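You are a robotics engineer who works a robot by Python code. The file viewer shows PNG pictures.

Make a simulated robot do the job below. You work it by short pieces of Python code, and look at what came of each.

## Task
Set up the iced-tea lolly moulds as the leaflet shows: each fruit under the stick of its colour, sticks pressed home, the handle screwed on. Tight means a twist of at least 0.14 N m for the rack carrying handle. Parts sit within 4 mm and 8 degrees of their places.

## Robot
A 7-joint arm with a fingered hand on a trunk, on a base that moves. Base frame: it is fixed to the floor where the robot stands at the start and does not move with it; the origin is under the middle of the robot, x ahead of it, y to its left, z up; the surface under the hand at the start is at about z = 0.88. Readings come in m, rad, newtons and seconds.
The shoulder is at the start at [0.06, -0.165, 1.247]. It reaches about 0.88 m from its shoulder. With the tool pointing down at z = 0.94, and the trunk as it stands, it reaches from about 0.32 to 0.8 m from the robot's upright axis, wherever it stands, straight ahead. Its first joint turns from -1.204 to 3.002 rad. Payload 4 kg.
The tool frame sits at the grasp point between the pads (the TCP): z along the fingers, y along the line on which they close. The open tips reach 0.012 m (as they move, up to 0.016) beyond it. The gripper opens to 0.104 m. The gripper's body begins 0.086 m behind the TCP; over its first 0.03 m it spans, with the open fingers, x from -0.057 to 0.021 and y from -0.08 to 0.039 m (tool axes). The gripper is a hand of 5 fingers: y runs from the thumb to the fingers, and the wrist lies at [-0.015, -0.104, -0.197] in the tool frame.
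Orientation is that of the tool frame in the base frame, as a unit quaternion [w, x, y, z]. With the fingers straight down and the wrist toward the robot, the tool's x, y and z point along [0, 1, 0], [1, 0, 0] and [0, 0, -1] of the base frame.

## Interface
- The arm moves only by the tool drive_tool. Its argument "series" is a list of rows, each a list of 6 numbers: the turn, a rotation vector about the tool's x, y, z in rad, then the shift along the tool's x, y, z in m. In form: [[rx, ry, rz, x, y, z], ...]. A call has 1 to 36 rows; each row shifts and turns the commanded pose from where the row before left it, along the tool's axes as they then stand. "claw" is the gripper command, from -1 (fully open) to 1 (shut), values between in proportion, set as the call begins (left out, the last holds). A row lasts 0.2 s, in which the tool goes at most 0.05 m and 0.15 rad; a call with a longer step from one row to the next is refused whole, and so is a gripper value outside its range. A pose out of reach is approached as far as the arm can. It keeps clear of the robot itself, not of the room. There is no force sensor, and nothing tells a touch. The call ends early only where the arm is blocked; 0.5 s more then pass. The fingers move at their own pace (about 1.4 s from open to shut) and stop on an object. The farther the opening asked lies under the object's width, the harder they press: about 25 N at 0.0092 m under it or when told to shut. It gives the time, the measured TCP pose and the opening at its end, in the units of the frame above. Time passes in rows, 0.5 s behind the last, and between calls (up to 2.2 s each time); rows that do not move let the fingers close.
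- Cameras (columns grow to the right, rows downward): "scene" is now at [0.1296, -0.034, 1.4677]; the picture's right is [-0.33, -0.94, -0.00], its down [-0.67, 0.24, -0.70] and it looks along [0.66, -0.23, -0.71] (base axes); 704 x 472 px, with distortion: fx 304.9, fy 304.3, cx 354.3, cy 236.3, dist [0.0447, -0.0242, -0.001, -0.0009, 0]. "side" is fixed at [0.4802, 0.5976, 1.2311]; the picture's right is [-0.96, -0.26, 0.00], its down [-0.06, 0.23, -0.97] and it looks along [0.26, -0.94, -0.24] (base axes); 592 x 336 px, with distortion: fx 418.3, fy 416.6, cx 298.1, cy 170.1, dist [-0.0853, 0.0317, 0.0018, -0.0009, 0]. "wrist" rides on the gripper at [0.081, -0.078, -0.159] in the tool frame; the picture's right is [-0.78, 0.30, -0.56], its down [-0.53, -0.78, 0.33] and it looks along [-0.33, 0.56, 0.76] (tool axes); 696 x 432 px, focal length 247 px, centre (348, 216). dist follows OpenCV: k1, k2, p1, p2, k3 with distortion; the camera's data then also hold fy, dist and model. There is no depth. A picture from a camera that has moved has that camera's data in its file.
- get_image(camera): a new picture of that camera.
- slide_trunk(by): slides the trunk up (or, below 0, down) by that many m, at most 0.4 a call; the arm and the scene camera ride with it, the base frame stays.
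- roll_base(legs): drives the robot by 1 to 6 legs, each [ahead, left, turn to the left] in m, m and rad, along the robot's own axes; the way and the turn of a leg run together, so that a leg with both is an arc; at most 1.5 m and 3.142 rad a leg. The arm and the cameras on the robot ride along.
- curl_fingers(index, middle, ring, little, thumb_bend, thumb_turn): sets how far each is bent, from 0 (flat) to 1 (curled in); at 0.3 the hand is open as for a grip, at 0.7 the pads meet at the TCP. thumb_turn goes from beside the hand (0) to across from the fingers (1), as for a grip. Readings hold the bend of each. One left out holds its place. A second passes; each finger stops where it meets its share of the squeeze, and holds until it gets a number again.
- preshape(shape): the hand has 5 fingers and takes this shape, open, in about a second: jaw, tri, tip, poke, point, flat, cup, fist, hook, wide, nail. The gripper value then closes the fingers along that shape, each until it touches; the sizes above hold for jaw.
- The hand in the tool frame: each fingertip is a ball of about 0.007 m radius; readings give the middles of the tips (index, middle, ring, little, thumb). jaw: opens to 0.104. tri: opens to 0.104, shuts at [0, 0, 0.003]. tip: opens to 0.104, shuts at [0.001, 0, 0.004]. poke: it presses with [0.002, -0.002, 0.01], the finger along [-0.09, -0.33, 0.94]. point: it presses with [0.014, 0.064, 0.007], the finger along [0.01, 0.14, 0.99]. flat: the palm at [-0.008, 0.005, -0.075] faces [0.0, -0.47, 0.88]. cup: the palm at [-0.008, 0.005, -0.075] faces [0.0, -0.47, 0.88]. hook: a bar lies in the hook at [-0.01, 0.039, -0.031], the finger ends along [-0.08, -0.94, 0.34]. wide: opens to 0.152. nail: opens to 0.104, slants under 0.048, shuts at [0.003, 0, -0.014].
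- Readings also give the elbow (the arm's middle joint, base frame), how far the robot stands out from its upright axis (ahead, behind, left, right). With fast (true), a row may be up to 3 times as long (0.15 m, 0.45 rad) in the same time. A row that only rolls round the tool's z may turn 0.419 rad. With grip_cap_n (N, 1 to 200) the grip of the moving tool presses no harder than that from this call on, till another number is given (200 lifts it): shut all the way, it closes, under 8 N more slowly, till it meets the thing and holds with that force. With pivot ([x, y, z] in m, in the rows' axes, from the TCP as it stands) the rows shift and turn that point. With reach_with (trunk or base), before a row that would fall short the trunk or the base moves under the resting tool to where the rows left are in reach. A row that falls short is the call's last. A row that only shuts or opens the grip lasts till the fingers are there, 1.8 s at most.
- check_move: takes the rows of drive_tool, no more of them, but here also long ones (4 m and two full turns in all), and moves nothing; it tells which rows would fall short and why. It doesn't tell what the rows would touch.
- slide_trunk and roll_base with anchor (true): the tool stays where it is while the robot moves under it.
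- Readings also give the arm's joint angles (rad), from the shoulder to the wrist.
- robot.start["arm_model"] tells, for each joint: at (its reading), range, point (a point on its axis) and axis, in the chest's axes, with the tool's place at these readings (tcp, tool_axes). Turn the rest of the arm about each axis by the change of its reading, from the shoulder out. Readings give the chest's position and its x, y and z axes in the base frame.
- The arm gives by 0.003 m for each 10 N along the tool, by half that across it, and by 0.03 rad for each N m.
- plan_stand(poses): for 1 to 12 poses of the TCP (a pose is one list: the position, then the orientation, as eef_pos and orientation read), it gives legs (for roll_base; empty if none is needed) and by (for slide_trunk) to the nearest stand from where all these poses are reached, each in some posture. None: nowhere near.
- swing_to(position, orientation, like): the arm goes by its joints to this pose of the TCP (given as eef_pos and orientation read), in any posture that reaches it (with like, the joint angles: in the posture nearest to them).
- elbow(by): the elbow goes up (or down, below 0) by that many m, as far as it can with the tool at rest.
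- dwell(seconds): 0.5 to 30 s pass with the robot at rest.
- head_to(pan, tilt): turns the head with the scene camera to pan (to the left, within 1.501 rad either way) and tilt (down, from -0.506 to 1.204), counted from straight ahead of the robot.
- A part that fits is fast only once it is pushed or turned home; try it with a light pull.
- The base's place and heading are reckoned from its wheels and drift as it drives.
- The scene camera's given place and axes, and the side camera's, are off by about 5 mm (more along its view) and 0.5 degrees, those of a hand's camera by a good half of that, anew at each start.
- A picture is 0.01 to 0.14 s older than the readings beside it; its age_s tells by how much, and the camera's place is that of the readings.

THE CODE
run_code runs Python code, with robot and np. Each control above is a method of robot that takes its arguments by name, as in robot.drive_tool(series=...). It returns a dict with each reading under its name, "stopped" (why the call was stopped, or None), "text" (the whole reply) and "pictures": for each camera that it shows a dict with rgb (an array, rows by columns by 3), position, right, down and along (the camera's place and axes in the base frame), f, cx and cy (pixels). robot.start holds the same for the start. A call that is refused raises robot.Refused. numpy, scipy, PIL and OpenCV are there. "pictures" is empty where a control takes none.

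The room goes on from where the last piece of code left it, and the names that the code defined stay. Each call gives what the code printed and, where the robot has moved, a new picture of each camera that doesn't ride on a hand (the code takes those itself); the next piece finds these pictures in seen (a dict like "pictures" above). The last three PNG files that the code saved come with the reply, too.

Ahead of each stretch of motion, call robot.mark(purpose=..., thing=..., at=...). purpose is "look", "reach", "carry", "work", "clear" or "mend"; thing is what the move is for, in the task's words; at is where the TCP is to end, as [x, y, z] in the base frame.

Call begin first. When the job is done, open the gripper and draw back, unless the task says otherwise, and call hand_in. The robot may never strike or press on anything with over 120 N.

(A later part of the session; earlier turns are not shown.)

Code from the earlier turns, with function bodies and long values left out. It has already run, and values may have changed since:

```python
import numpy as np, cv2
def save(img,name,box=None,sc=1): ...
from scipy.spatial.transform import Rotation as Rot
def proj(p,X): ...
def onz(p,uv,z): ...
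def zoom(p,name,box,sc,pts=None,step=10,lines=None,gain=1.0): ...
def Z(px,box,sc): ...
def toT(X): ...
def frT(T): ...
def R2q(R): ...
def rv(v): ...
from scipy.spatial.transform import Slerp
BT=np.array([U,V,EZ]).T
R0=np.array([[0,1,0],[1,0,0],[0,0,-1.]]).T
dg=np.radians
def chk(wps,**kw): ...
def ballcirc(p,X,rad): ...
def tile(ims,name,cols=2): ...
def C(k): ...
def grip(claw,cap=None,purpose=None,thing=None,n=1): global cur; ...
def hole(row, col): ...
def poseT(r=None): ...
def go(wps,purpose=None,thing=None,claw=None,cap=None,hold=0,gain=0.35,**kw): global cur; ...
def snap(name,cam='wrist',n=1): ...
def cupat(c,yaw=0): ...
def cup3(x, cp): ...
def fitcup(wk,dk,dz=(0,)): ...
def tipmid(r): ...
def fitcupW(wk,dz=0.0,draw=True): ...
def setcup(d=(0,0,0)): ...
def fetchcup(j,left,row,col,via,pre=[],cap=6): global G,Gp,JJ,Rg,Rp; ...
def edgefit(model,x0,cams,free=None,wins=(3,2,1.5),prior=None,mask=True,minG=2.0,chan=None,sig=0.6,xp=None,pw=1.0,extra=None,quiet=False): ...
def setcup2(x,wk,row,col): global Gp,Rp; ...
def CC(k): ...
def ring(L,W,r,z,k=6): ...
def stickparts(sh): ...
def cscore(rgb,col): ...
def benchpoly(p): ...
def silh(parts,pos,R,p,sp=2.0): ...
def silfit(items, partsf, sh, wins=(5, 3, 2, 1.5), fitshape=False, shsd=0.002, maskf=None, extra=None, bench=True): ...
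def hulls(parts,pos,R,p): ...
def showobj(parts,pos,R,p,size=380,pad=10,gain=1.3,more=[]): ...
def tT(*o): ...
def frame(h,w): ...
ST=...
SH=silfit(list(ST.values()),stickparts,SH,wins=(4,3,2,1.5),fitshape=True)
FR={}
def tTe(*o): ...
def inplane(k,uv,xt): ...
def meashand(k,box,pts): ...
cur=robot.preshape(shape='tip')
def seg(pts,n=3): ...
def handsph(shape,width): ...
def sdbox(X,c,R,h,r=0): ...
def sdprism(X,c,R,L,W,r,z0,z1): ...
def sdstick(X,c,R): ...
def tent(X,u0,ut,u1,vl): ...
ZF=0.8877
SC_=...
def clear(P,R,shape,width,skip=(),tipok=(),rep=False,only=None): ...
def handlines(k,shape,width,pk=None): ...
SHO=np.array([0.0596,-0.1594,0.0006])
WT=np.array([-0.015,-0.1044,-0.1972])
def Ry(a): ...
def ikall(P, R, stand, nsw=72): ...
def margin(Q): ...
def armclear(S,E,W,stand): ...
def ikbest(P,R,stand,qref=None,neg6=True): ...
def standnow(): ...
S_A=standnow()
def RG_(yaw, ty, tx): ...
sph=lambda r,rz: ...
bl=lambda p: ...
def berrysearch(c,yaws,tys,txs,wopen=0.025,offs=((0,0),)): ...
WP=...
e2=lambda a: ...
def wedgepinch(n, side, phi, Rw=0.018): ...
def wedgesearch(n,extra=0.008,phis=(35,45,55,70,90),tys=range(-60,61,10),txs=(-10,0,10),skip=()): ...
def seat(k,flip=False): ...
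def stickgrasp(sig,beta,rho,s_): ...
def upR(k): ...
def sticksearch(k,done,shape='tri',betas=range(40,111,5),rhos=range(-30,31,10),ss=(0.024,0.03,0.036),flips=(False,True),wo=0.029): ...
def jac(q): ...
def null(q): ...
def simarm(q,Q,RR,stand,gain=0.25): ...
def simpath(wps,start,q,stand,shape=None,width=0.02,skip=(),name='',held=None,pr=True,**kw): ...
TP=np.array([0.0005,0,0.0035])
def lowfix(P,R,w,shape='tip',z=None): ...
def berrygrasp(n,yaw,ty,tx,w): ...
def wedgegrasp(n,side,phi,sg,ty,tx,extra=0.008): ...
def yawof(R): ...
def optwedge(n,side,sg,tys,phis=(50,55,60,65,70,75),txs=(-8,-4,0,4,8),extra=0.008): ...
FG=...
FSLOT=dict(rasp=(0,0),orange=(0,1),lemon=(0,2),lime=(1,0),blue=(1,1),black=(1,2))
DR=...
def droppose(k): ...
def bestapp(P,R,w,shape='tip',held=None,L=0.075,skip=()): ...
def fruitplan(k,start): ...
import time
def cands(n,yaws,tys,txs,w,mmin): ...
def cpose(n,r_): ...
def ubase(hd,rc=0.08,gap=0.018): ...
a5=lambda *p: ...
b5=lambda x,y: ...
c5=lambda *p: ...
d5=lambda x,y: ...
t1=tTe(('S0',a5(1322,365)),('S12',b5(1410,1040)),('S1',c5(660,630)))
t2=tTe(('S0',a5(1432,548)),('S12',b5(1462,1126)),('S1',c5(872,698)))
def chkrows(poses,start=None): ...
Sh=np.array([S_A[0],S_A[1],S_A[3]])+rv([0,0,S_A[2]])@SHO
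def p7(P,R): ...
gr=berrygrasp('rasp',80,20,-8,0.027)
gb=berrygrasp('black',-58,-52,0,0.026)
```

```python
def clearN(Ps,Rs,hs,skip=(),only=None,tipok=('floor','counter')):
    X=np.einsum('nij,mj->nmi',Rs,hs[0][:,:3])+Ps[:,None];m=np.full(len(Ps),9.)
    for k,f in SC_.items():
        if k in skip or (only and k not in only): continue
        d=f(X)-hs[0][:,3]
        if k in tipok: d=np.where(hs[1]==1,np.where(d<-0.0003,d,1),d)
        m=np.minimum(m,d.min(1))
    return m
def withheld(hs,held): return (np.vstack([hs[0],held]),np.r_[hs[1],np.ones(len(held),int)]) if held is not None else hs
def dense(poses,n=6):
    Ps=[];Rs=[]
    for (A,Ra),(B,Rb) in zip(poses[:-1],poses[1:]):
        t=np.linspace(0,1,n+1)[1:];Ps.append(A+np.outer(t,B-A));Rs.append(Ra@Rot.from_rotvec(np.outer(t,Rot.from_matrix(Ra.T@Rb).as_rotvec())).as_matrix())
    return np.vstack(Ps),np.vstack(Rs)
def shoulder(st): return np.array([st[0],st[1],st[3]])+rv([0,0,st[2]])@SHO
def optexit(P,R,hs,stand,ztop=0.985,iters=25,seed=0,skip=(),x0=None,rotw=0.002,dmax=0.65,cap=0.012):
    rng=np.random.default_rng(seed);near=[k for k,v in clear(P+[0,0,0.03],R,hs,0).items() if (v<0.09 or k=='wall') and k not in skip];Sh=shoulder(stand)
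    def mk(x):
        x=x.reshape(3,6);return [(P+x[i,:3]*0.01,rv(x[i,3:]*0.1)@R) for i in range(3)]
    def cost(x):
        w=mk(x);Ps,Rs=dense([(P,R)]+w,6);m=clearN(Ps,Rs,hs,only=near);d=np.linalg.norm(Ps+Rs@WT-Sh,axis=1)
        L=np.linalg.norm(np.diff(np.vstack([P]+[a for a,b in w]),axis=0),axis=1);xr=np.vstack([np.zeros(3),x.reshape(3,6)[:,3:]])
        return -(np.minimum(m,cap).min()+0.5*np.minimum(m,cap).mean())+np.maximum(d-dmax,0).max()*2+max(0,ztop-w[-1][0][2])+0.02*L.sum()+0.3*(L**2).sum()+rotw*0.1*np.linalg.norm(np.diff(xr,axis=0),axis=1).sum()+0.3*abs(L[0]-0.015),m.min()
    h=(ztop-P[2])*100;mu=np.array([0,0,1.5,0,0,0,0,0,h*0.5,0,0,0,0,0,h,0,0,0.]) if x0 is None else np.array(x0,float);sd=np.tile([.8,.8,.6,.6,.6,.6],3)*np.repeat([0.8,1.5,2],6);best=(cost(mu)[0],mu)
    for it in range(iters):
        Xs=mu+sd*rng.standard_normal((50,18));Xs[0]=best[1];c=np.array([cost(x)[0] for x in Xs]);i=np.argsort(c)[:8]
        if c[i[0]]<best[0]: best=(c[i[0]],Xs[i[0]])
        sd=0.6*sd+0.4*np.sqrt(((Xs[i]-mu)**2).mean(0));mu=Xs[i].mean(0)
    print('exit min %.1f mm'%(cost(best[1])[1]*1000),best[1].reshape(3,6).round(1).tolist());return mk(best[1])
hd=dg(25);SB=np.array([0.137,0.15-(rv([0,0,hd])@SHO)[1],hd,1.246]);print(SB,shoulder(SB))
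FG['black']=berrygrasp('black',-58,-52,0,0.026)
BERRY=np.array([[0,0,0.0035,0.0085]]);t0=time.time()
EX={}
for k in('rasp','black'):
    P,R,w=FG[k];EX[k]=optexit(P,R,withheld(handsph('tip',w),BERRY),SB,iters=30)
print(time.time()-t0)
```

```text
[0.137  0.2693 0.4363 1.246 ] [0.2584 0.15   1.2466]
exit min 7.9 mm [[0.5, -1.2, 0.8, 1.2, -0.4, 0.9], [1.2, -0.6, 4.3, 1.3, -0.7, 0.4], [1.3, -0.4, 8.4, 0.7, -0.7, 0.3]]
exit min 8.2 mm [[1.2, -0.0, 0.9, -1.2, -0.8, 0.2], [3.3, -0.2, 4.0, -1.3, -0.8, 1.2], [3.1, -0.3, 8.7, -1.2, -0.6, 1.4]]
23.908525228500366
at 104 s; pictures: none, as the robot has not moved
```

```python
for k in('orange','lemon','lime','blue'):
    P,R,w=FG[k];EX[k]=optexit(P,R,withheld(handsph('tip',w),np.array([[0,0,0.0035,0.007]])),SB,iters=18,ztop=0.97)
Rm=lambda A,B,t=0.5:Slerp([0,1],Rot.from_matrix([A,B]))(t).as_matrix()
midp=lambda A,B,z,t=0.5:np.r_[A[:2]*(1-t)+B[:2]*t,z]
def droppose(k): R=DR[k];return hole(*FSLOT[k])+[0,0,0.9875]-R@TP,R
def fruitplan(k,start):
    P,R,w=FG[k];D,Rd=droppose(k);e=EX[k];H,Rh=e[2]
    reach=([(start[0]+[0,0,0.03],start[1],0.03)] if start[0][2]<1.01 else [])+[(midp(start[0],H,1.04),Rm(start[1],Rh)),(H+[0,0,0.025],Rh),(H,Rh,0.03)]
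    return reach,[(*e[1],0.02),(*e[0],0.014),(P,R,0.007)],[(*e[0],0.008),(*e[1],0.02),(*e[2],0.03),(midp(H,D,1.035,0.15),Rm(Rh,Rd,0.15)),(midp(H,D,1.05,0.6),Rm(Rh,Rd,0.65)),(D+[0,0,0.025],Rd),(D,Rd,0.018)]
def simfruit(SB,keys=FG):
    P,R=poseT();Rz=rv([0,0,SB[2]-S_A[2]]);st=(Rz@(P-[S_A[0],S_A[1],0])+[SB[0],SB[1],SB[3]-S_A[3]],Rz@R);q=cur['joint angles'];print('stand',SB,st[0])
    for k in keys:
        a_,b_,c_=fruitplan(k,st)
        st,q,_=simpath(a_+b_,st,q,SB,'tip',FG[k][2],name=k)
        st,q,_=simpath(c_,st,q,SB,'tip',0.014,name='  drop',held=BERRY*[1,1,1,0.8])
DR=dict(rasp=RG_(55,0,0),orange=RG_(-55,0,0),lemon=RG_(-90,10,0),lime=RG_(-55,0,0),blue=RG_(-55,0,0),black=RG_(-60,0,0))
simfruit(SB)
hd=dg(18);SB2=np.array([0.14,0.15-(rv([0,0,hd])@SHO)[1],hd,1.2]);simfruit(SB2)
```

```text
exit min 4.3 mm [[0.0, 1.2, 1.0, -0.4, 0.1, 0.1], [0.1, 0.8, 4.2, -0.8, 0.1, 0.3], [-0.0, 1.2, 7.1, -0.7, 0.4, 0.9]]
exit min 9.2 mm [[-1.0, -0.5, 1.1, 0.3, -0.1, 1.9], [-1.6, -0.2, 4.6, -0.1, -0.1, 1.1], [-1.3, -0.2, 7.2, -0.4, -0.2, 0.7]]
exit min 9.5 mm [[-1.5, -0.1, 0.3, 0.3, -0.2, -4.7], [-1.7, -0.1, 4.0, -0.7, 0.4, -2.4], [-2.0, 0.1, 7.4, -0.8, -0.3, -1.2]]
exit min 11.5 mm [[-1.1, 0.8, 0.6, -0.5, -0.5, 0.3], [-0.8, 0.3, 4.0, -0.2, -0.3, 0.3], [-0.5, -0.0, 7.1, -0.2, -0.5, 0.0]]
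stand [0.137  0.2693 0.4363 1.246 ] [0.6022 0.1433 1.0702]
rasp       rows 17 ikerr 0.0mm jm 0.21 arm 0.065 body 0.135 dq 0.27 q [ 0.98  0.53 -0.57  0.66  1.61 -1.45 -1.06] E [0.56 0.11 1.09] {'s_purple': 5.3, 'bench': 6.6, 'floor': 13.5}
  drop     rows 23 ikerr 0.0mm jm 0.28 arm 0.065 body 0.135 dq 0.34 q [ 1.4   2.27 -1.71  1.97  2.17 -0.91 -1.12] E [ 0.19 -0.18  1.28] {'cups': 3.0, 's_purple': 6.8, 'bench': 7.5}
orange     rows 24 ikerr 10.1mm jm 0.02 arm 0.126 body 0.136 dq 0.73 q [ 1.62  0.94 -2.23  1.79  1.19 -1.85  2.08] E [0.56 0.   1.25] {'s_red': 2.1, 's_orange': 4.3, 'rim': 6.6}
  drop     rows 16 ikerr 33.0mm jm 0.02 arm 0.126 body 0.139 dq 0.72 q [ 0.98  2.27 -1.55  2.26  0.83 -1.01  1.81] E [ 0.22 -0.17  1.36] {'cups': 3.0, 's_orange': 3.7, 's_red': 6.0}
lemon      rows 19 ikerr 89.7mm jm 0.02 arm 0.054 body 0.137 dq 0.40 q [ 0.49  1.04 -0.7   1.71  0.5  -1.99  2.98] E [ 0.47 -0.07  1.09] {'bench': 6.8, 's_red': 8.1, 'cups': 8.7}
  drop     rows 17 ikerr 88.5mm jm 0.02 arm 0.058 body 0.143 dq 0.30 q [ 0.92  2.24 -1.55  2.06  0.95 -1.08  2.26] E [ 0.24 -0.17  1.37] {'cups': 3.1, 's_red': 7.9, 'bench': 9.0}
lime       rows 20 ikerr 0.0mm jm 0.07 arm 0.052 body 0.138 dq 0.39 q [ 1.36  1.8  -2.06  1.92  0.16 -0.58  2.68] E [ 0.34 -0.18  1.25] {'bench': 5.1, 'cups': 8.0, 'floor': 9.5}
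  drop     rows 18 ikerr 116.7mm jm 0.02 arm 0.053 body 0.115 dq 0.18 q [ 0.93  2.4  -1.64  2.49  0.62 -1.14  2.09] E [ 0.19 -0.15  1.39] {'cups': 3.0, 'bench': 7.5, 'floor': 9.6}
blue       rows 18 ikerr 123.2mm jm 0.02 arm 0.110 body 0.112 dq 0.21 q [ 0.56  1.3  -0.96  2.15  0.53 -1.54  1.84] E [ 0.46 -0.12  1.16] {'cups': 8.2, 's_orange': 8.5, 'floor': 11.8}
  drop     rows 19 ikerr 35.0mm jm 0.02 arm 0.107 body 0.106 dq 0.22 q [ 0.68  2.48 -1.65  2.43  0.55 -0.74  2.13] E [ 0.2  -0.12  1.45] {'cups': 3.0, 'floor': 11.7, 's_orange': 13.9}
black      rows 22 ikerr 15.6mm jm 0.02 arm 0.056 body 0.106 dq 0.59 q [ 1.1   0.77 -1.31  0.56  0.53 -1.77  0.95] E [0.56 0.04 1.14] {'floor': 6.2, 'bench': 6.9, 'cups': 8.0}
  drop     rows 20 ikerr 0.0mm jm 0.03 arm 0.056 body 0.107 dq 0.30 q [ 0.62  2.47 -1.7   2.18  0.64 -0.53  2.09] E [ 0.22 -0.12  1.45] {'cups': 3.0, 'floor': 6.5, 'bench': 7.3}
stand [0.14   0.2832 0.3142 1.2   ] [0.5864 0.1014 1.0242]
rasp       rows 18 ikerr 0.0mm jm 0.21 arm 0.062 body 0.133 dq 0.27 q [ 1.09  0.44 -0.66  0.65  1.63 -1.5  -1.01] E [0.56 0.11 1.07] {'s_purple': 5.3, 'bench': 6.6, 'floor': 13.5}
  drop     rows 23 ikerr 0.0mm jm 0.41 arm 0.064 body 0.133 dq 0.27 q [ 1.36  2.14 -1.52  1.95  2.19 -1.02 -1.04] E [ 0.18 -0.18  1.24] {'cups': 3.0, 's_purple': 6.8, 'bench': 7.5}
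orange     rows 24 ikerr 6.4mm jm 0.02 arm 0.126 body 0.146 dq 0.63 q [ 1.77  0.81 -2.29  1.81  1.27 -1.86  2.02] E [0.55 0.   1.24] {'s_red': 2.1, 's_orange': 4.3, 'rim': 6.6}
  drop     rows 16 ikerr 31.1mm jm 0.02 arm 0.126 body 0.150 dq 0.76 q [ 1.09  2.19 -1.37  2.25  0.98 -1.18  1.6 ] E [ 0.18 -0.17  1.29] {'cups': 3.0, 's_orange': 3.7, 's_red': 6.0}
lemon      rows 19 ikerr 84.0mm jm 0.02 arm 0.051 body 0.150 dq 0.97 q [ 0.88  1.04 -1.08  1.73  0.65 -1.99  2.98] E [ 0.48 -0.07  1.09] {'bench': 6.8, 's_red': 8.1, 'cups': 8.7}
  drop     rows 17 ikerr 83.6mm jm 0.02 arm 0.055 body 0.153 dq 0.53 q [ 0.96  2.17 -1.34  2.04  1.04 -1.23  2.09] E [ 0.2  -0.17  1.31] {'cups': 3.1, 's_red': 7.9, 'bench': 9.0}
lime       rows 20 ikerr 0.0mm jm 0.14 arm 0.050 body 0.149 dq 0.13 q [ 0.93  1.74 -1.5   1.96  0.37 -0.59  2.5 ] E [ 0.32 -0.18  1.23] {'bench': 5.1, 'cups': 8.0, 'floor': 9.5}
  drop     rows 18 ikerr 97.1mm jm 0.02 arm 0.050 body 0.129 dq 0.18 q [ 1.15  2.35 -1.43  2.49  0.89 -1.31  1.8 ] E [ 0.13 -0.16  1.3 ] {'cups': 3.0, 'bench': 7.5, 'floor': 9.6}
blue       rows 18 ikerr 96.2mm jm 0.02 arm 0.087 body 0.129 dq 0.39 q [ 0.92  1.24 -1.19  2.17  0.64 -1.61  1.76] E [ 0.45 -0.12  1.13] {'cups': 8.2, 's_orange': 8.5, 'floor': 11.8}
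  drop     rows 19 ikerr 3.7mm jm 0.02 arm 0.082 body 0.120 dq 0.19 q [ 1.28  2.46 -1.54  2.43  0.93 -1.15  1.48] E [ 0.09 -0.14  1.28] {'cups': 3.0, 'floor': 11.7, 's_orange': 13.9}
black      rows 22 ikerr 19.6mm jm 0.02 arm 0.054 body 0.119 dq 0.79 q [ 1.25  0.69 -1.46  0.58  0.58 -1.81  0.9 ] E [0.56 0.04 1.12] {'floor': 6.2, 'bench': 6.9, 'cups': 8.0}
  drop     rows 20 ikerr 0.0mm jm 0.06 arm 0.054 body 0.119 dq 0.30 q [ 1.25  2.46 -1.56  2.18  1.01 -1.04  1.35] E [ 0.09 -0.14  1.28] {'cups': 3.0, 'floor': 6.5, 'bench': 7.3}
at 104 s; pictures: none, as the robot has not moved
```

```python
optwedge('orange',1,1,range(10,56,5),phis=(45,50,55,60),txs=(0,4,8,12));optwedge('lemon',1,-1,range(-55,-24,5),txs=(-12,-8,-4,0));optwedge('lime',-1,-1,range(-55,-24,5),txs=(-8,-4,0,4));optwedge('lime',1,-1,range(-45,-9,5),txs=(0,4,8,12))
```

```text
orange 1 1
[[  0.0003   0.0029  45.      40.      12.     127.3   ]
 [  0.0002   0.0029  45.      35.      12.     127.3   ]
 [  0.0002   0.0026  50.      40.      12.     129.8   ]]
lemon 1 -1
[[  0.0068   0.0086  75.     -40.      -8.      62.5   ]
 [  0.0067   0.0091  50.     -40.     -12.      50.    ]
 [  0.0063   0.0079  70.     -40.      -8.      60.    ]]
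lime -1 -1
[[  0.0072   0.008   65.     -50.      -4.      41.5   ]
 [  0.0062   0.0063  60.     -50.       0.      44.    ]
 [  0.006    0.007   70.     -50.      -4.      39.    ]]
lime 1 -1
[[  0.0039   0.0063  50.     -30.      12.     129.    ]
 [  0.003    0.0054  50.     -25.      12.     129.    ]
 [  0.0026   0.0047  55.     -30.      12.     131.5   ]]
at 104 s; pictures: none, as the robot has not moved
```

```python
FG['lemon']=wedgegrasp('lemon',1,67,-1,-41,-6);FG['lime']=wedgegrasp('lime',-1,63,-1,-49,-3);FG['blue']=berrygrasp('blue',20,0,0,0.025)
for k in('lemon','lime','blue'):
    P,R,w=FG[k];print(k,yawof(R),clear(P,R,'tip',w,rep=True,tipok=('floor','counter')));EX[k]=optexit(P,R,withheld(handsph('tip',w),np.array([[0,0,0.0035,0.007]])),SB,iters=18,ztop=0.97,rotw=0.01)
DR=dict(rasp=RG_(35,0,0),orange=RG_(0,0,0),lemon=RG_(30,-22,0),lime=RG_(35,-10,0),blue=RG_(20,0,0),black=RG_(0,-20,0))
def droppose(k): R=DR[k];return hole(*FSLOT[k])+[0,0,0.987]-R@TP,R
def fruitplan(k,start):
    P,R,w=FG[k];D,Rd=droppose(k);e=EX[k];H,Rh=e[2];late=k in('orange','black');t1,t2=(0.15,0.85) if late else (0.5,0.65)
    reach=([(start[0]+[0,0,0.03],start[1],0.03)] if start[0][2]<1.01 else [])+[(midp(start[0],H,1.04)+[0.03*late,0,0],Rm(start[1],Rh,t1)),(H+[0,0,0.03],Rh),(H,Rh,0.03)]
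    return reach,[(*e[1],0.02),(*e[0],0.014),(P,R,0.007)],[(*e[0],0.008),(*e[1],0.02),(*e[2],0.03),(midp(H,D,1.035,0.15),Rm(Rh,Rd,0.3 if late else 0.15)),(midp(H,D,1.05,0.6),Rm(Rh,Rd,t2)),(D+[0,0,0.025],Rd),(D,Rd,0.018)]
for h_,vs,z in((22,0.17,1.246),(18,0.17,1.22)):
    hd=dg(h_);SB=np.array([0.14,vs-(rv([0,0,hd])@SHO)[1],hd,z]);simfruit(SB)
```

```text
lemon 58.5 {'bench': np.float64(7.1), 's_orange': np.float64(7.6), 'floor': np.float64(10.0), 'counter': np.float64(14.2), 'cups': np.float64(14.7)}
exit min 8.9 mm [[-0.9, -0.4, 1.2, 0.2, -0.1, 0.3], [-1.0, -0.6, 4.7, 0.2, -0.2, 0.2], [-1.4, -1.0, 7.1, 0.1, -0.2, 0.3]]
lime 42.5 {'bench': np.float64(7.2), 'floor': np.float64(7.9), 'cups': np.float64(10.1), 'counter': np.float64(12.1), 'packet': np.float64(15.8)}
exit min 9.5 mm [[-1.2, 0.1, 1.0, -0.0, -0.2, 0.2], [-1.9, -0.9, 3.6, -0.1, 0.0, 0.1], [-1.5, -1.2, 7.2, 0.0, -0.1, -0.0]]
blue 20.0 {'floor': np.float64(11.8), 's_orange': np.float64(14.0), 'counter': np.float64(16.0), 'rim': np.float64(18.6), 's_red': np.float64(29.9)}
exit min 14.3 mm [[0.0, 0.0, 1.5, 0.0, 0.0, 0.0], [0.0, 0.0, 3.5, 0.0, 0.0, 0.0], [0.0, 0.0, 7.1, 0.0, 0.0, 0.0]]
stand [0.14   0.2955 0.384  1.246 ] [0.598  0.1453 1.0702]
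rasp       rows 18 ikerr 0.0mm jm 0.21 arm 0.065 body 0.134 dq 0.26 q [ 0.99  0.51 -0.58  0.64  1.61 -1.48 -1.09] E [0.56 0.12 1.1 ] {'s_purple': 5.3, 'bench': 6.6, 'floor': 13.5}
  drop     rows 23 ikerr 0.0mm jm 0.26 arm 0.065 body 0.134 dq 0.30 q [ 1.31  2.29 -1.69  2.03  2.06 -0.69 -0.78] E [ 0.17 -0.16  1.3 ] {'cups': 2.5, 's_purple': 6.8, 'bench': 7.5}
orange     rows 28 ikerr 0.0mm jm 0.02 arm 0.127 body 0.139 dq 0.59 q [ 1.61  0.94 -2.21  1.79  1.14 -1.85  2.03] E [0.55 0.   1.24] {'s_red': 2.1, 's_orange': 3.9, 'rim': 6.6}
  drop     rows 19 ikerr 0.0mm jm 0.08 arm 0.126 body 0.130 dq 0.33 q [ 1.12  2.35 -1.68  2.    1.74 -0.41 -0.05] E [ 0.16 -0.14  1.34] {'cups': 2.5, 's_orange': 3.7, 's_red': 6.0}
lemon      rows 19 ikerr 0.0mm jm 0.17 arm 0.048 body 0.128 dq 0.18 q [ 1.32  1.73 -2.02  1.91 -0.55 -0.25  1.18] E [ 0.35 -0.16  1.25] {'bench': 7.1, 's_orange': 7.6, 'cups': 9.0}
  drop     rows 16 ikerr 0.0mm jm 0.19 arm 0.049 body 0.131 dq 0.15 q [ 0.78  2.3  -1.71  1.78  0.15  0.31  1.  ] E [ 0.21 -0.13  1.4 ] {'cups': 2.3, 'bench': 8.1, 's_orange': 9.1}
lime       rows 17 ikerr 0.0mm jm 0.19 arm 0.043 body 0.131 dq 0.17 q [ 0.56  1.69 -1.39  1.97 -0.41 -0.69  1.18] E [ 0.38 -0.15  1.27] {'bench': 7.2, 'cups': 7.6, 'floor': 7.9}
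  drop     rows 16 ikerr 29.8mm jm 0.02 arm 0.043 body 0.106 dq 0.15 q [ 0.6   2.5  -1.71  2.29  0.58  0.26  0.62] E [ 0.2  -0.09  1.46] {'cups': 2.4, 'floor': 7.7, 'bench': 8.3}
blue       rows 18 ikerr 24.1mm jm 0.02 arm 0.126 body 0.106 dq 0.30 q [ 0.25  1.57 -0.76  2.09  0.7  -0.67  1.01] E [ 0.4  -0.14  1.24] {'cups': 7.5, 'floor': 11.8, 's_orange': 14.0}
  drop     rows 18 ikerr 11.9mm jm 0.02 arm 0.127 body 0.108 dq 0.29 q [ 1.11  2.52 -1.79  1.98  2.46 -0.55 -1.13] E [ 0.11 -0.12  1.36] {'cups': 2.5, 'floor': 11.9, 's_orange': 14.2}
black      rows 31 ikerr 7.3mm jm 0.02 arm 0.052 body 0.107 dq 0.26 q [ 0.97  0.63 -0.57  0.47 -0.17 -1.73  0.74] E [0.55 0.08 1.1 ] {'floor': 6.2, 'bench': 6.9, 'cups': 8.1}
  drop     rows 22 ikerr 0.0mm jm 0.06 arm 0.031 body 0.090 dq 0.56 q [ 1.63  0.71  1.78  2.06 -0.84 -1.64 -2.57] E [0.57 0.04 1.26] {'cups': 2.4, 'floor': 6.5, 'bench': 7.2}
stand [0.14   0.3032 0.3142 1.22  ] [0.5864 0.1214 1.0442]
rasp       rows 18 ikerr 0.0mm jm 0.21 arm 0.066 body 0.132 dq 0.27 q [ 1.07  0.45 -0.63  0.61  1.61 -1.51 -1.07] E [0.56 0.13 1.09] {'s_purple': 5.3, 'bench': 6.6, 'floor': 13.5}
  drop     rows 23 ikerr 0.0mm jm 0.33 arm 0.066 body 0.133 dq 0.26 q [ 1.31  2.22 -1.58  2.02  2.05 -0.77 -0.73] E [ 0.16 -0.16  1.27] {'cups': 2.5, 's_purple': 6.8, 'bench': 7.5}
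orange     rows 28 ikerr 0.0mm jm 0.02 arm 0.127 body 0.148 dq 0.50 q [ 1.7   0.87 -2.25  1.8   1.19 -1.85  2.  ] E [0.54 0.   1.24] {'s_red': 2.1, 's_orange': 3.9, 'rim': 6.6}
  drop     rows 19 ikerr 0.0mm jm 0.09 arm 0.127 body 0.139 dq 0.28 q [ 1.24  2.3  -1.59  1.99  1.68 -0.59 -0.02] E [ 0.14 -0.15  1.29] {'cups': 2.5, 's_orange': 3.7, 's_red': 6.0}
lemon      rows 19 ikerr 0.0mm jm 0.23 arm 0.046 body 0.137 dq 0.20 q [ 1.17  1.69 -1.78  1.93 -0.21 -0.21  0.85] E [ 0.33 -0.16  1.23] {'bench': 7.1, 's_orange': 7.6, 'cups': 9.0}
  drop     rows 16 ikerr 0.0mm jm 0.20 arm 0.047 body 0.131 dq 0.16 q [ 0.61  2.29 -1.54  1.78  0.23  0.35  0.99] E [ 0.22 -0.12  1.39] {'cups': 2.3, 'bench': 8.1, 's_orange': 9.1}
lime       rows 17 ikerr 0.0mm jm 0.20 arm 0.041 body 0.132 dq 0.18 q [ 0.55  1.68 -1.26  1.99 -0.27 -0.64  1.  ] E [ 0.35 -0.15  1.24] {'bench': 7.2, 'cups': 7.6, 'floor': 7.9}
  drop     rows 16 ikerr 32.7mm jm 0.02 arm 0.041 body 0.106 dq 0.29 q [ 0.69  2.52 -1.58  2.29 -0.09  0.27  1.31] E [ 0.15 -0.09  1.42] {'cups': 2.4, 'floor': 7.7, 'bench': 8.3}
blue       rows 18 ikerr 30.8mm jm 0.02 arm 0.134 body 0.106 dq 0.28 q [-0.68  1.81  0.12  2.1   0.72 -0.56  1.17] E [ 0.41 -0.12  1.28] {'cups': 7.5, 'floor': 11.8, 's_orange': 14.0}
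  drop     rows 18 ikerr 0.0mm jm 0.05 arm 0.135 body 0.115 dq 0.31 q [ 1.35  2.49 -1.67  1.98  2.12 -0.78 -0.82] E [ 0.07 -0.12  1.28] {'cups': 2.5, 'floor': 11.9, 's_orange': 14.2}
black      rows 31 ikerr 0.0mm jm 0.05 arm 0.050 body 0.114 dq 0.18 q [ 1.06  0.59 -0.7   0.46 -0.11 -1.76  0.72] E [0.55 0.08 1.09] {'floor': 6.2, 'bench': 6.9, 'cups': 8.1}
  drop     rows 22 ikerr 0.0mm jm 0.13 arm 0.023 body 0.097 dq 0.40 q [ 1.72  0.61  1.7   2.06 -0.91 -1.61 -2.54] E [0.56 0.05 1.26] {'cups': 2.4, 'floor': 6.5, 'bench': 7.2}
at 104 s; pictures: none, as the robot has not moved
```

```python
DR.update(orange=RG_(0,0,0),lemon=RG_(30,-10,0))
simfruit(S_A,['orange','lemon'])
k='orange';a_,b_,c_=fruitplan(k,poseT());chk(a_+b_)
w2c=lambda w:1-w/0.052
go(a_,'reach','orange wedge',claw=w2c(FG[k][2]))
print(cur['fingertips'])
snap('Wo1');snap('Do1','side',2)
def wedgeparts(sh=(0.018,0.011)):
    t=dg(np.linspace(-30,30,7));o=np.vstack([[0,0],np.c_[np.cos(t),np.sin(t)]*sh[0]]);return [np.vstack([np.c_[o,np.zeros(8)],np.c_[o,np.full(8,sh[1])]])]
def wedgelines(n):
    v=wedgeparts()[0][8:]@rv([0,0,dg(WP[n][1])]).T+np.r_[WP[n][0],ZF];return [frT(np.r_[v,v[:1]])]
def tipcirc(p,P,R,w): return [ballcirc(p,frT(P+R@[x,y*(w/2+0.0075),0.0035]),0.007) for x,y in((0.001,1),(0,-1))]
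p=CC('Wo1');c=proj(p,frT(FG[k][0]))[0].astype(int)
zoom(p,'a.png',(c[0]-70,c[1]-60,c[0]+70,c[1]+60),8,lines=wedgelines(k)+tipcirc(p,*FG[k])+hulls(stickparts(SH),*ST['red'][:2],p),gain=1.4)
save(p['rgb'],'b.png',None,1.5)
```

```text
stand [0.1155 0.2598 0.0041 1.2459] [ 0.4851 -0.0495  1.0701]
orange     rows 21 ikerr 0.0mm jm 0.17 arm 0.129 body 0.122 dq 0.31 q [ 1.58  0.28 -2.18  1.4   1.25 -1.8   1.88] E [0.51 0.02 1.24] {'s_red': 2.1, 's_orange': 4.0, 'rim': 6.6}
  drop     rows 19 ikerr 0.0mm jm 0.18 arm 0.129 body 0.125 dq 0.20 q [ 0.99  1.76 -1.26  2.03  1.28 -0.68  0.45] E [ 0.14 -0.24  1.28] {'cups': 2.5, 's_orange': 3.7, 's_red': 6.0}
lemon      rows 19 ikerr 0.0mm jm 0.42 arm 0.034 body 0.163 dq 0.14 q [ 0.58  1.05 -0.9   1.76  0.65 -0.48 -0.35] E [ 0.29 -0.19  1.1 ] {'bench': 7.1, 's_orange': 7.6, 'cups': 9.0}
  drop     rows 16 ikerr 0.0mm jm 0.54 arm 0.034 body 0.163 dq 0.22 q [ 0.82  1.78 -1.15  1.7   2.05 -0.64 -0.87] E [ 0.14 -0.24  1.29] {'cups': 2.4, 'bench': 8.1, 's_orange': 9.1}
every row is in reach
fingertips at the last pose, as now bent (base frame): [[0.636, -0.243, 0.902], [0.641, -0.176, 0.942], [0.632, -0.173, 0.958], [0.627, -0.172, 0.969], [0.609, -0.13, 0.893]]
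t 109.4 P [0.645  0.1043 0.9705] w 0.0225 stop None q [1.702, 0.271, -2.15, 1.496, 1.274, -1.922, 1.796] elb [0.502 0.027 1.278]
  err mm [ 0.4  0.4 -0.3] deg [-0.2  -0.17 -0.01] rows 14  eef-cam [-0.5  0.2  0.7]
[[0.0001, 0.0168, 0.0047], [-0.0091, -0.0035, -0.0473], [-0.0251, -0.0068, -0.0554], [-0.0365, -0.0076, -0.0625], [-0.0002, -0.0181, 0.0028]]
at 109 s; pictures: scene, side, a.png, b.png
```

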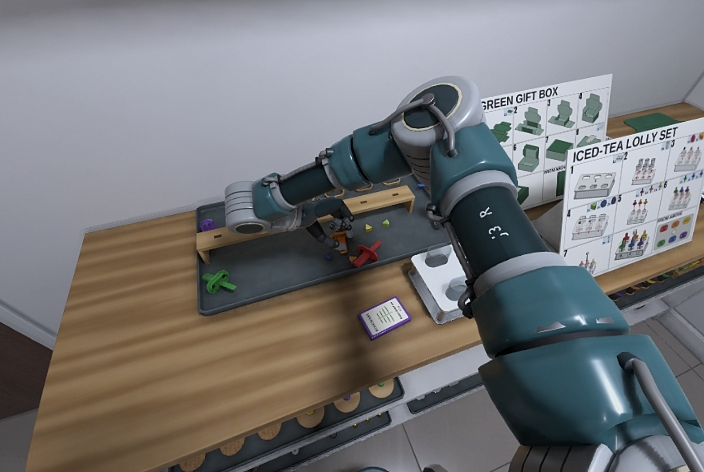

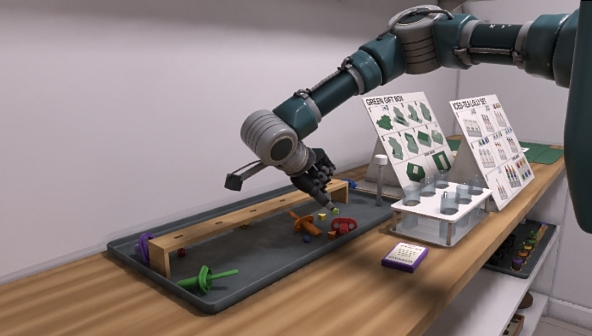

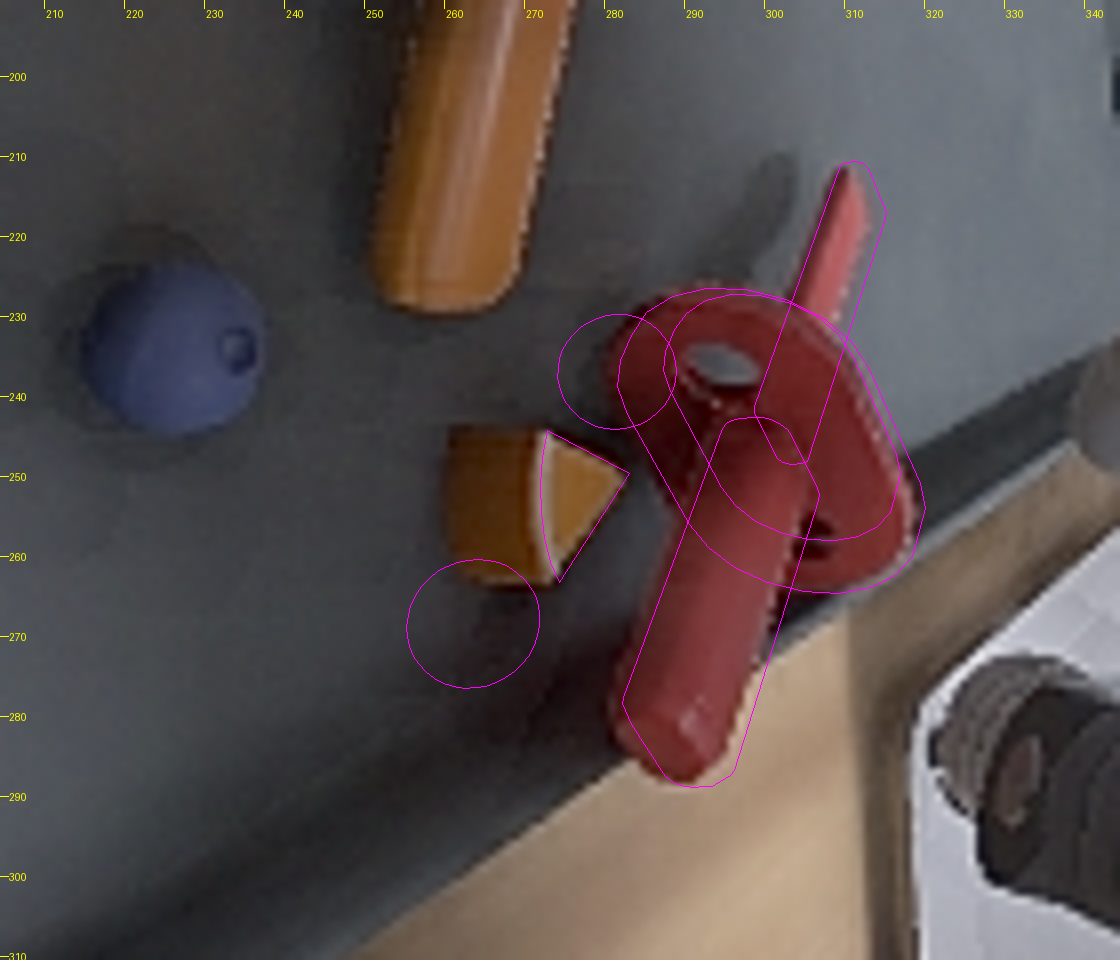

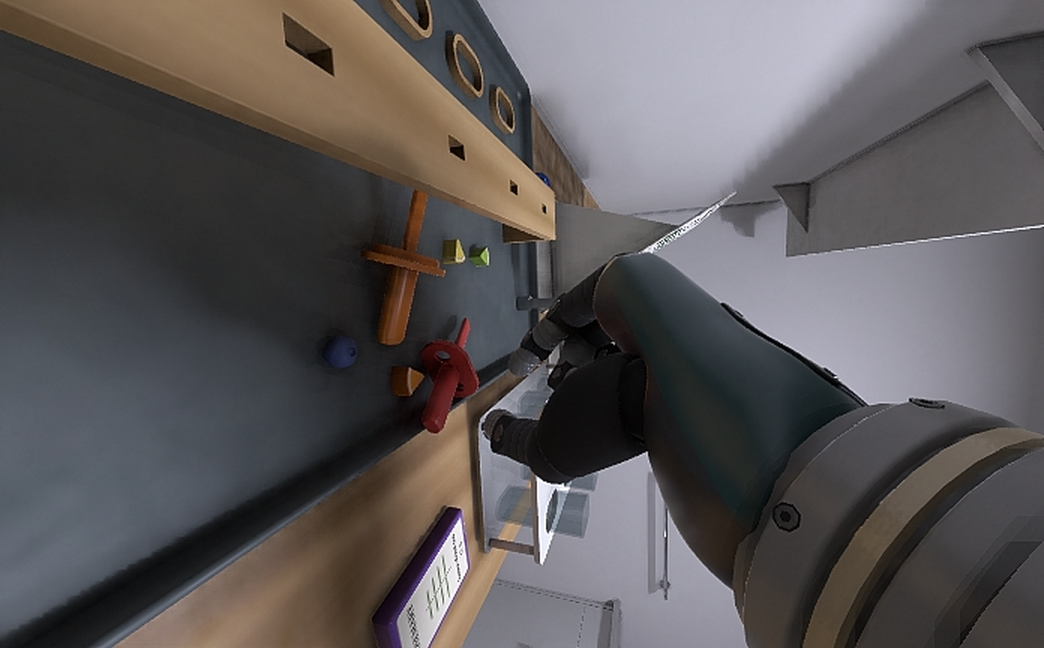

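```python
go(b_,'reach','orange wedge')
snap('Wo2')
grip(1,4,'reach','orange wedge')
snap('Wo3')
tile([zoom(CC(n),None,(290,210,390,310),8,lines=wedgelines(k),gain=1.6) for n in('Wo2','Wo3')],'a.png')
```

```text
t 111.1 P [0.6443 0.0902 0.8992] w 0.0225 stop None q [1.552, 0.288, -2.157, 1.393, 1.223, -1.815, 1.885] elb [0.507 0.019 1.237]
  err mm [-1.  -0.2 -0.8] deg [-0.21  0.07  0.09] rows 7  eef-cam [ 0.1 -1.8  0.4]
t 112.4 P [0.6444 0.0901 0.899 ] w 0.0121 stop None q [1.552, 0.288, -2.159, 1.395, 1.223, -1.817, 1.885] elb [0.507 0.019 1.237]
  tips [[0.001, 0.0125, 0.0041], [-0.0094, -0.003, -0.051], [-0.0244, -0.007, -0.0593], [-0.0362, -0.0072, -0.065], [0.0, -0.0137, 0.0024]] [0.65, 0.96, 0.98, 0.99, 0.65, 1.0]
at 112 s; pictures: scene, side, a.png
```

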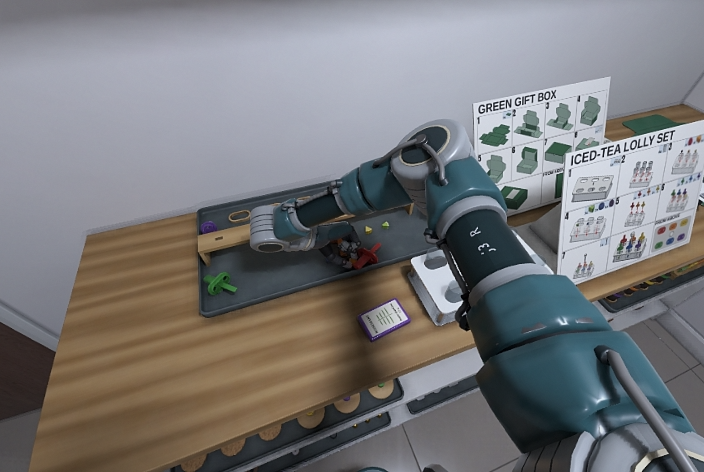

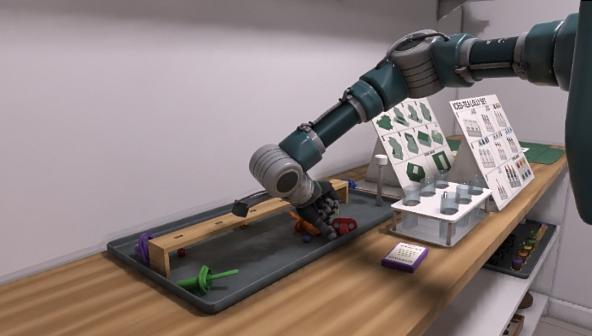

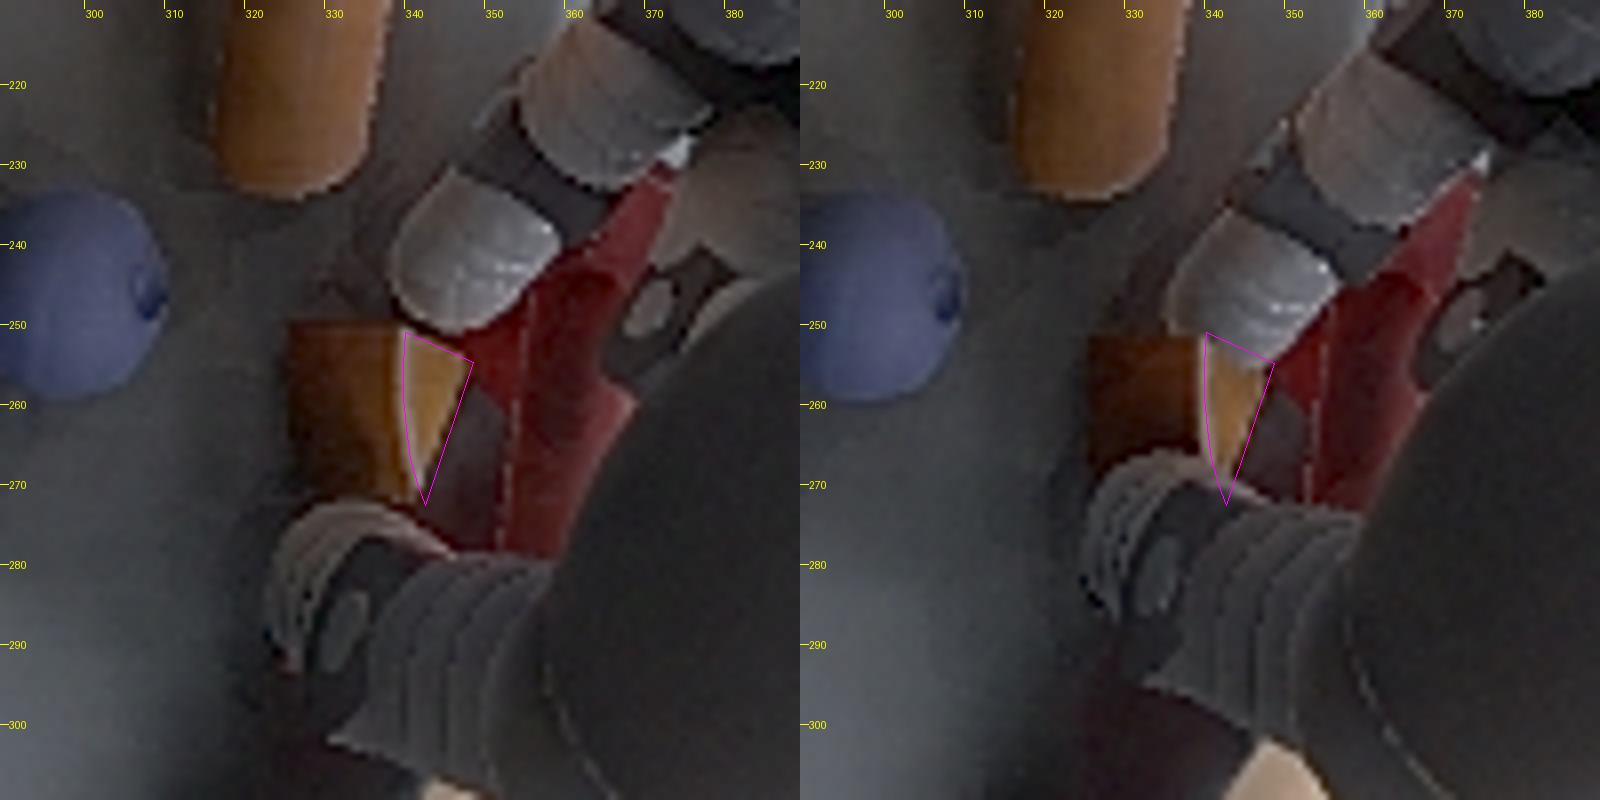

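```python
def carryfruit(k,name,c_,wmin=0.008):
    go(c_[:2],'carry',name)
    snap('Wf1'+k)
    if cur['width']<wmin or cur['stopped']: print('LOST?');zoom(CC('Wf1'+k),'a.png',(220,160,420,340),6,gain=1.5);return False
    D,Rd=c_[-1][:2]
    go(c_[2:-1]+[(D+[0,0,0.004],Rd,0.018)],'carry',name);print(cur['fingertips'])
    snap('Wf2'+k);snap('Df2'+k,'side',2);L=cupat(hole(*FSLOT[k]))[:1]
    tile([zoom(CC('Wf2'+k),None,(290,210,390,310),8,gain=1.4,lines=L),zoom(CC('Df2'+k),None,(390,140,500,240),8,gain=1.4,lines=L)],'a.png');return True
carryfruit('orange','orange wedge',c_)
```

```text
t 113.9 P [0.6471 0.0986 0.941 ] w 0.0115 stop None q [1.611, 0.26, -2.145, 1.422, 1.234, -1.918, 1.848] elb [0.507 0.03  1.257]
  err mm [ 0.7 -0.8 -0.8] deg [-0.06 -0.03  0.1 ] rows 5  eef-cam [ 0.2  0.4 -0.6]
t 117.2 P [ 0.5468 -0.1549  0.994 ] w 0.0098 stop None q [2.119, 1.806, -2.201, 2.042, 1.201, -0.925, 0.361] elb [ 0.129 -0.232  1.203]
  err mm [ 0.6 -0.3 -0.7] deg [ 0.16 -0.3  -0.36] rows 15  eef-cam [-0.  -0.9  0.4]
[[0.001, 0.0125, 0.0041], [-0.0094, -0.0034, -0.0539], [-0.0249, -0.0055, -0.0618], [-0.036, -0.0069, -0.0671], [0.0, -0.0137, 0.0024]]
at 117 s; pictures: scene, side, a.png
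```

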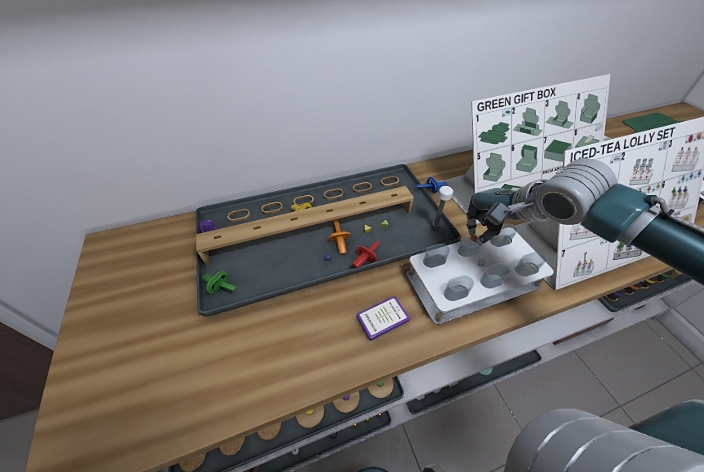

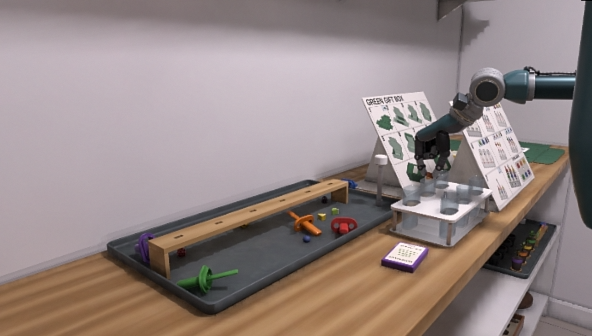

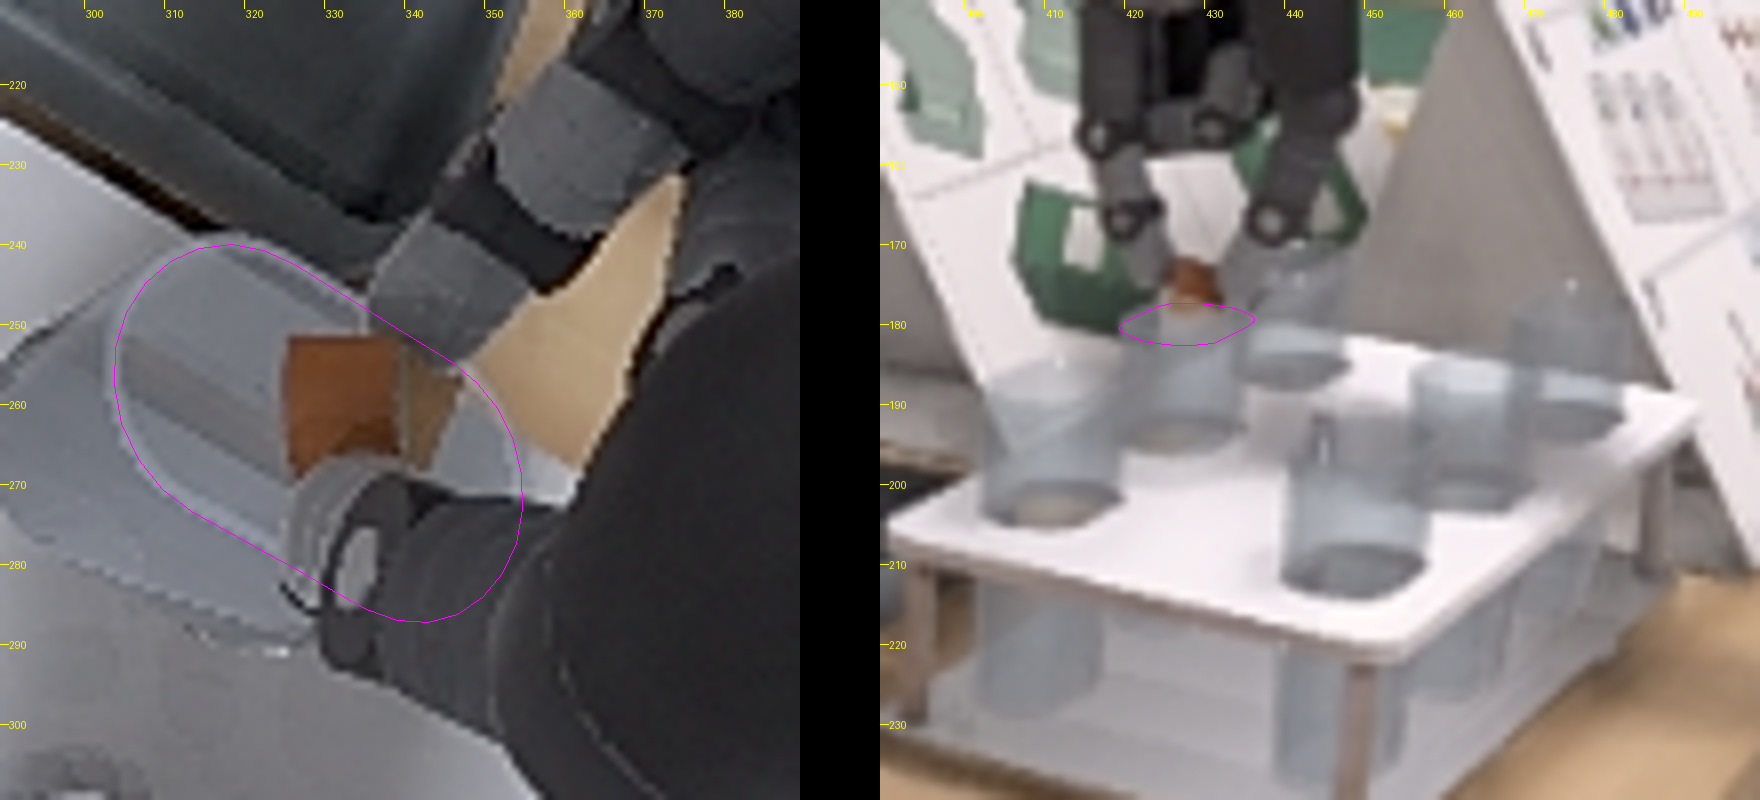

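```python
def dropfruit(k,name,d=(0.0007,0,-0.0005),w=0.023):
    D,Rd=droppose(k);go([(D+d,Rd,0.005)],'carry',name)
    grip(w2c(w),purpose='clear',thing=name);snap('Wf3'+k);snap('Df3'+k,'side',2)
    tile([zoom(CC('Wf3'+k),None,(260,210,390,320),6.5,gain=1.4),zoom(CC('Df3'+k),None,(390,150,500,255),7,gain=1.4)],'a.png')
def reachfruit(k,name):
    global a_,b_,c_
    a_,b_,c_=fruitplan(k,poseT());chk(a_+b_);simpath(a_+b_,poseT(),cur['joint angles'],standnow(),'tip',FG[k][2],name=k)
    go(a_,'reach',name,claw=w2c(FG[k][2]-0.001));snap('Wa'+k);showfruit(k,'Wa'+k,'b.png')
def fruitlines(k,p): return wedgelines(k) if k in WP else [ballcirc(p,frT(FR[k]),0.008)]
def showfruit(k,wk,fn):
    p=CC(wk);c=proj(p,frT(FG[k][0]))[0].astype(int)
    return zoom(p,fn,(c[0]-60,c[1]-50,c[0]+60,c[1]+50),7,lines=fruitlines(k,p)+tipcirc(p,*FG[k]),gain=1.5)
dropfruit('orange','orange wedge')
reachfruit('lemon','lemon wedge')
```

```text
t 117.8 P [ 0.546  -0.1549  0.9899] w 0.0098 stop None q [2.112, 1.799, -2.208, 2.037, 1.197, -0.915, 0.36] elb [ 0.129 -0.236  1.206]
  err mm [-1.3 -0.5  0.4] deg [-0.19  0.05  0.12] rows 1  eef-cam [ 0.7 -0.6 -1. ]
t 119.3 P [ 0.546  -0.1549  0.9901] w 0.0219 stop None q [2.112, 1.799, -2.208, 2.037, 1.197, -0.915, 0.36] elb [ 0.129 -0.236  1.206]
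  tips [[-0.0004, 0.0193, 0.0041], [-0.0077, -0.0022, -0.0487], [-0.0253, -0.0055, -0.0574], [-0.0361, -0.008, -0.0628], [-0.0002, -0.0187, 0.0028]] [0.6, 0.94, 0.96, 0.96, 0.61, 1.0]
every row is in reach
fingertips at the last pose, as now bent (base frame): [[0.68, -0.28, 0.899], [0.642, -0.271, 0.942], [0.642, -0.28, 0.958], [0.643, -0.286, 0.969], [0.648, -0.301, 0.896]]
lemon      rows 19 ikerr 0.0mm jm 0.42 arm 0.035 body 0.165 dq 0.31 q [ 0.64  1.07 -0.98  1.76  0.61 -0.45 -0.28] E [ 0.29 -0.19  1.11] {'bench': 7.1, 's_orange': 7.6, 'cups': 8.7}
t 122.4 P [0.7084 0.004  0.9719] w 0.021 stop None q [1.625, 1.227, -2.046, 1.911, 0.389, -0.33, 0.318] elb [ 0.305 -0.216  1.246]
  err mm [-0.1  0.1  0.7] deg [ 0.09 -0.03 -0.04] rows 13  eef-cam [-1.  -1.1 -0.4]
at 122 s; pictures: scene, side, a.png, b.png
```

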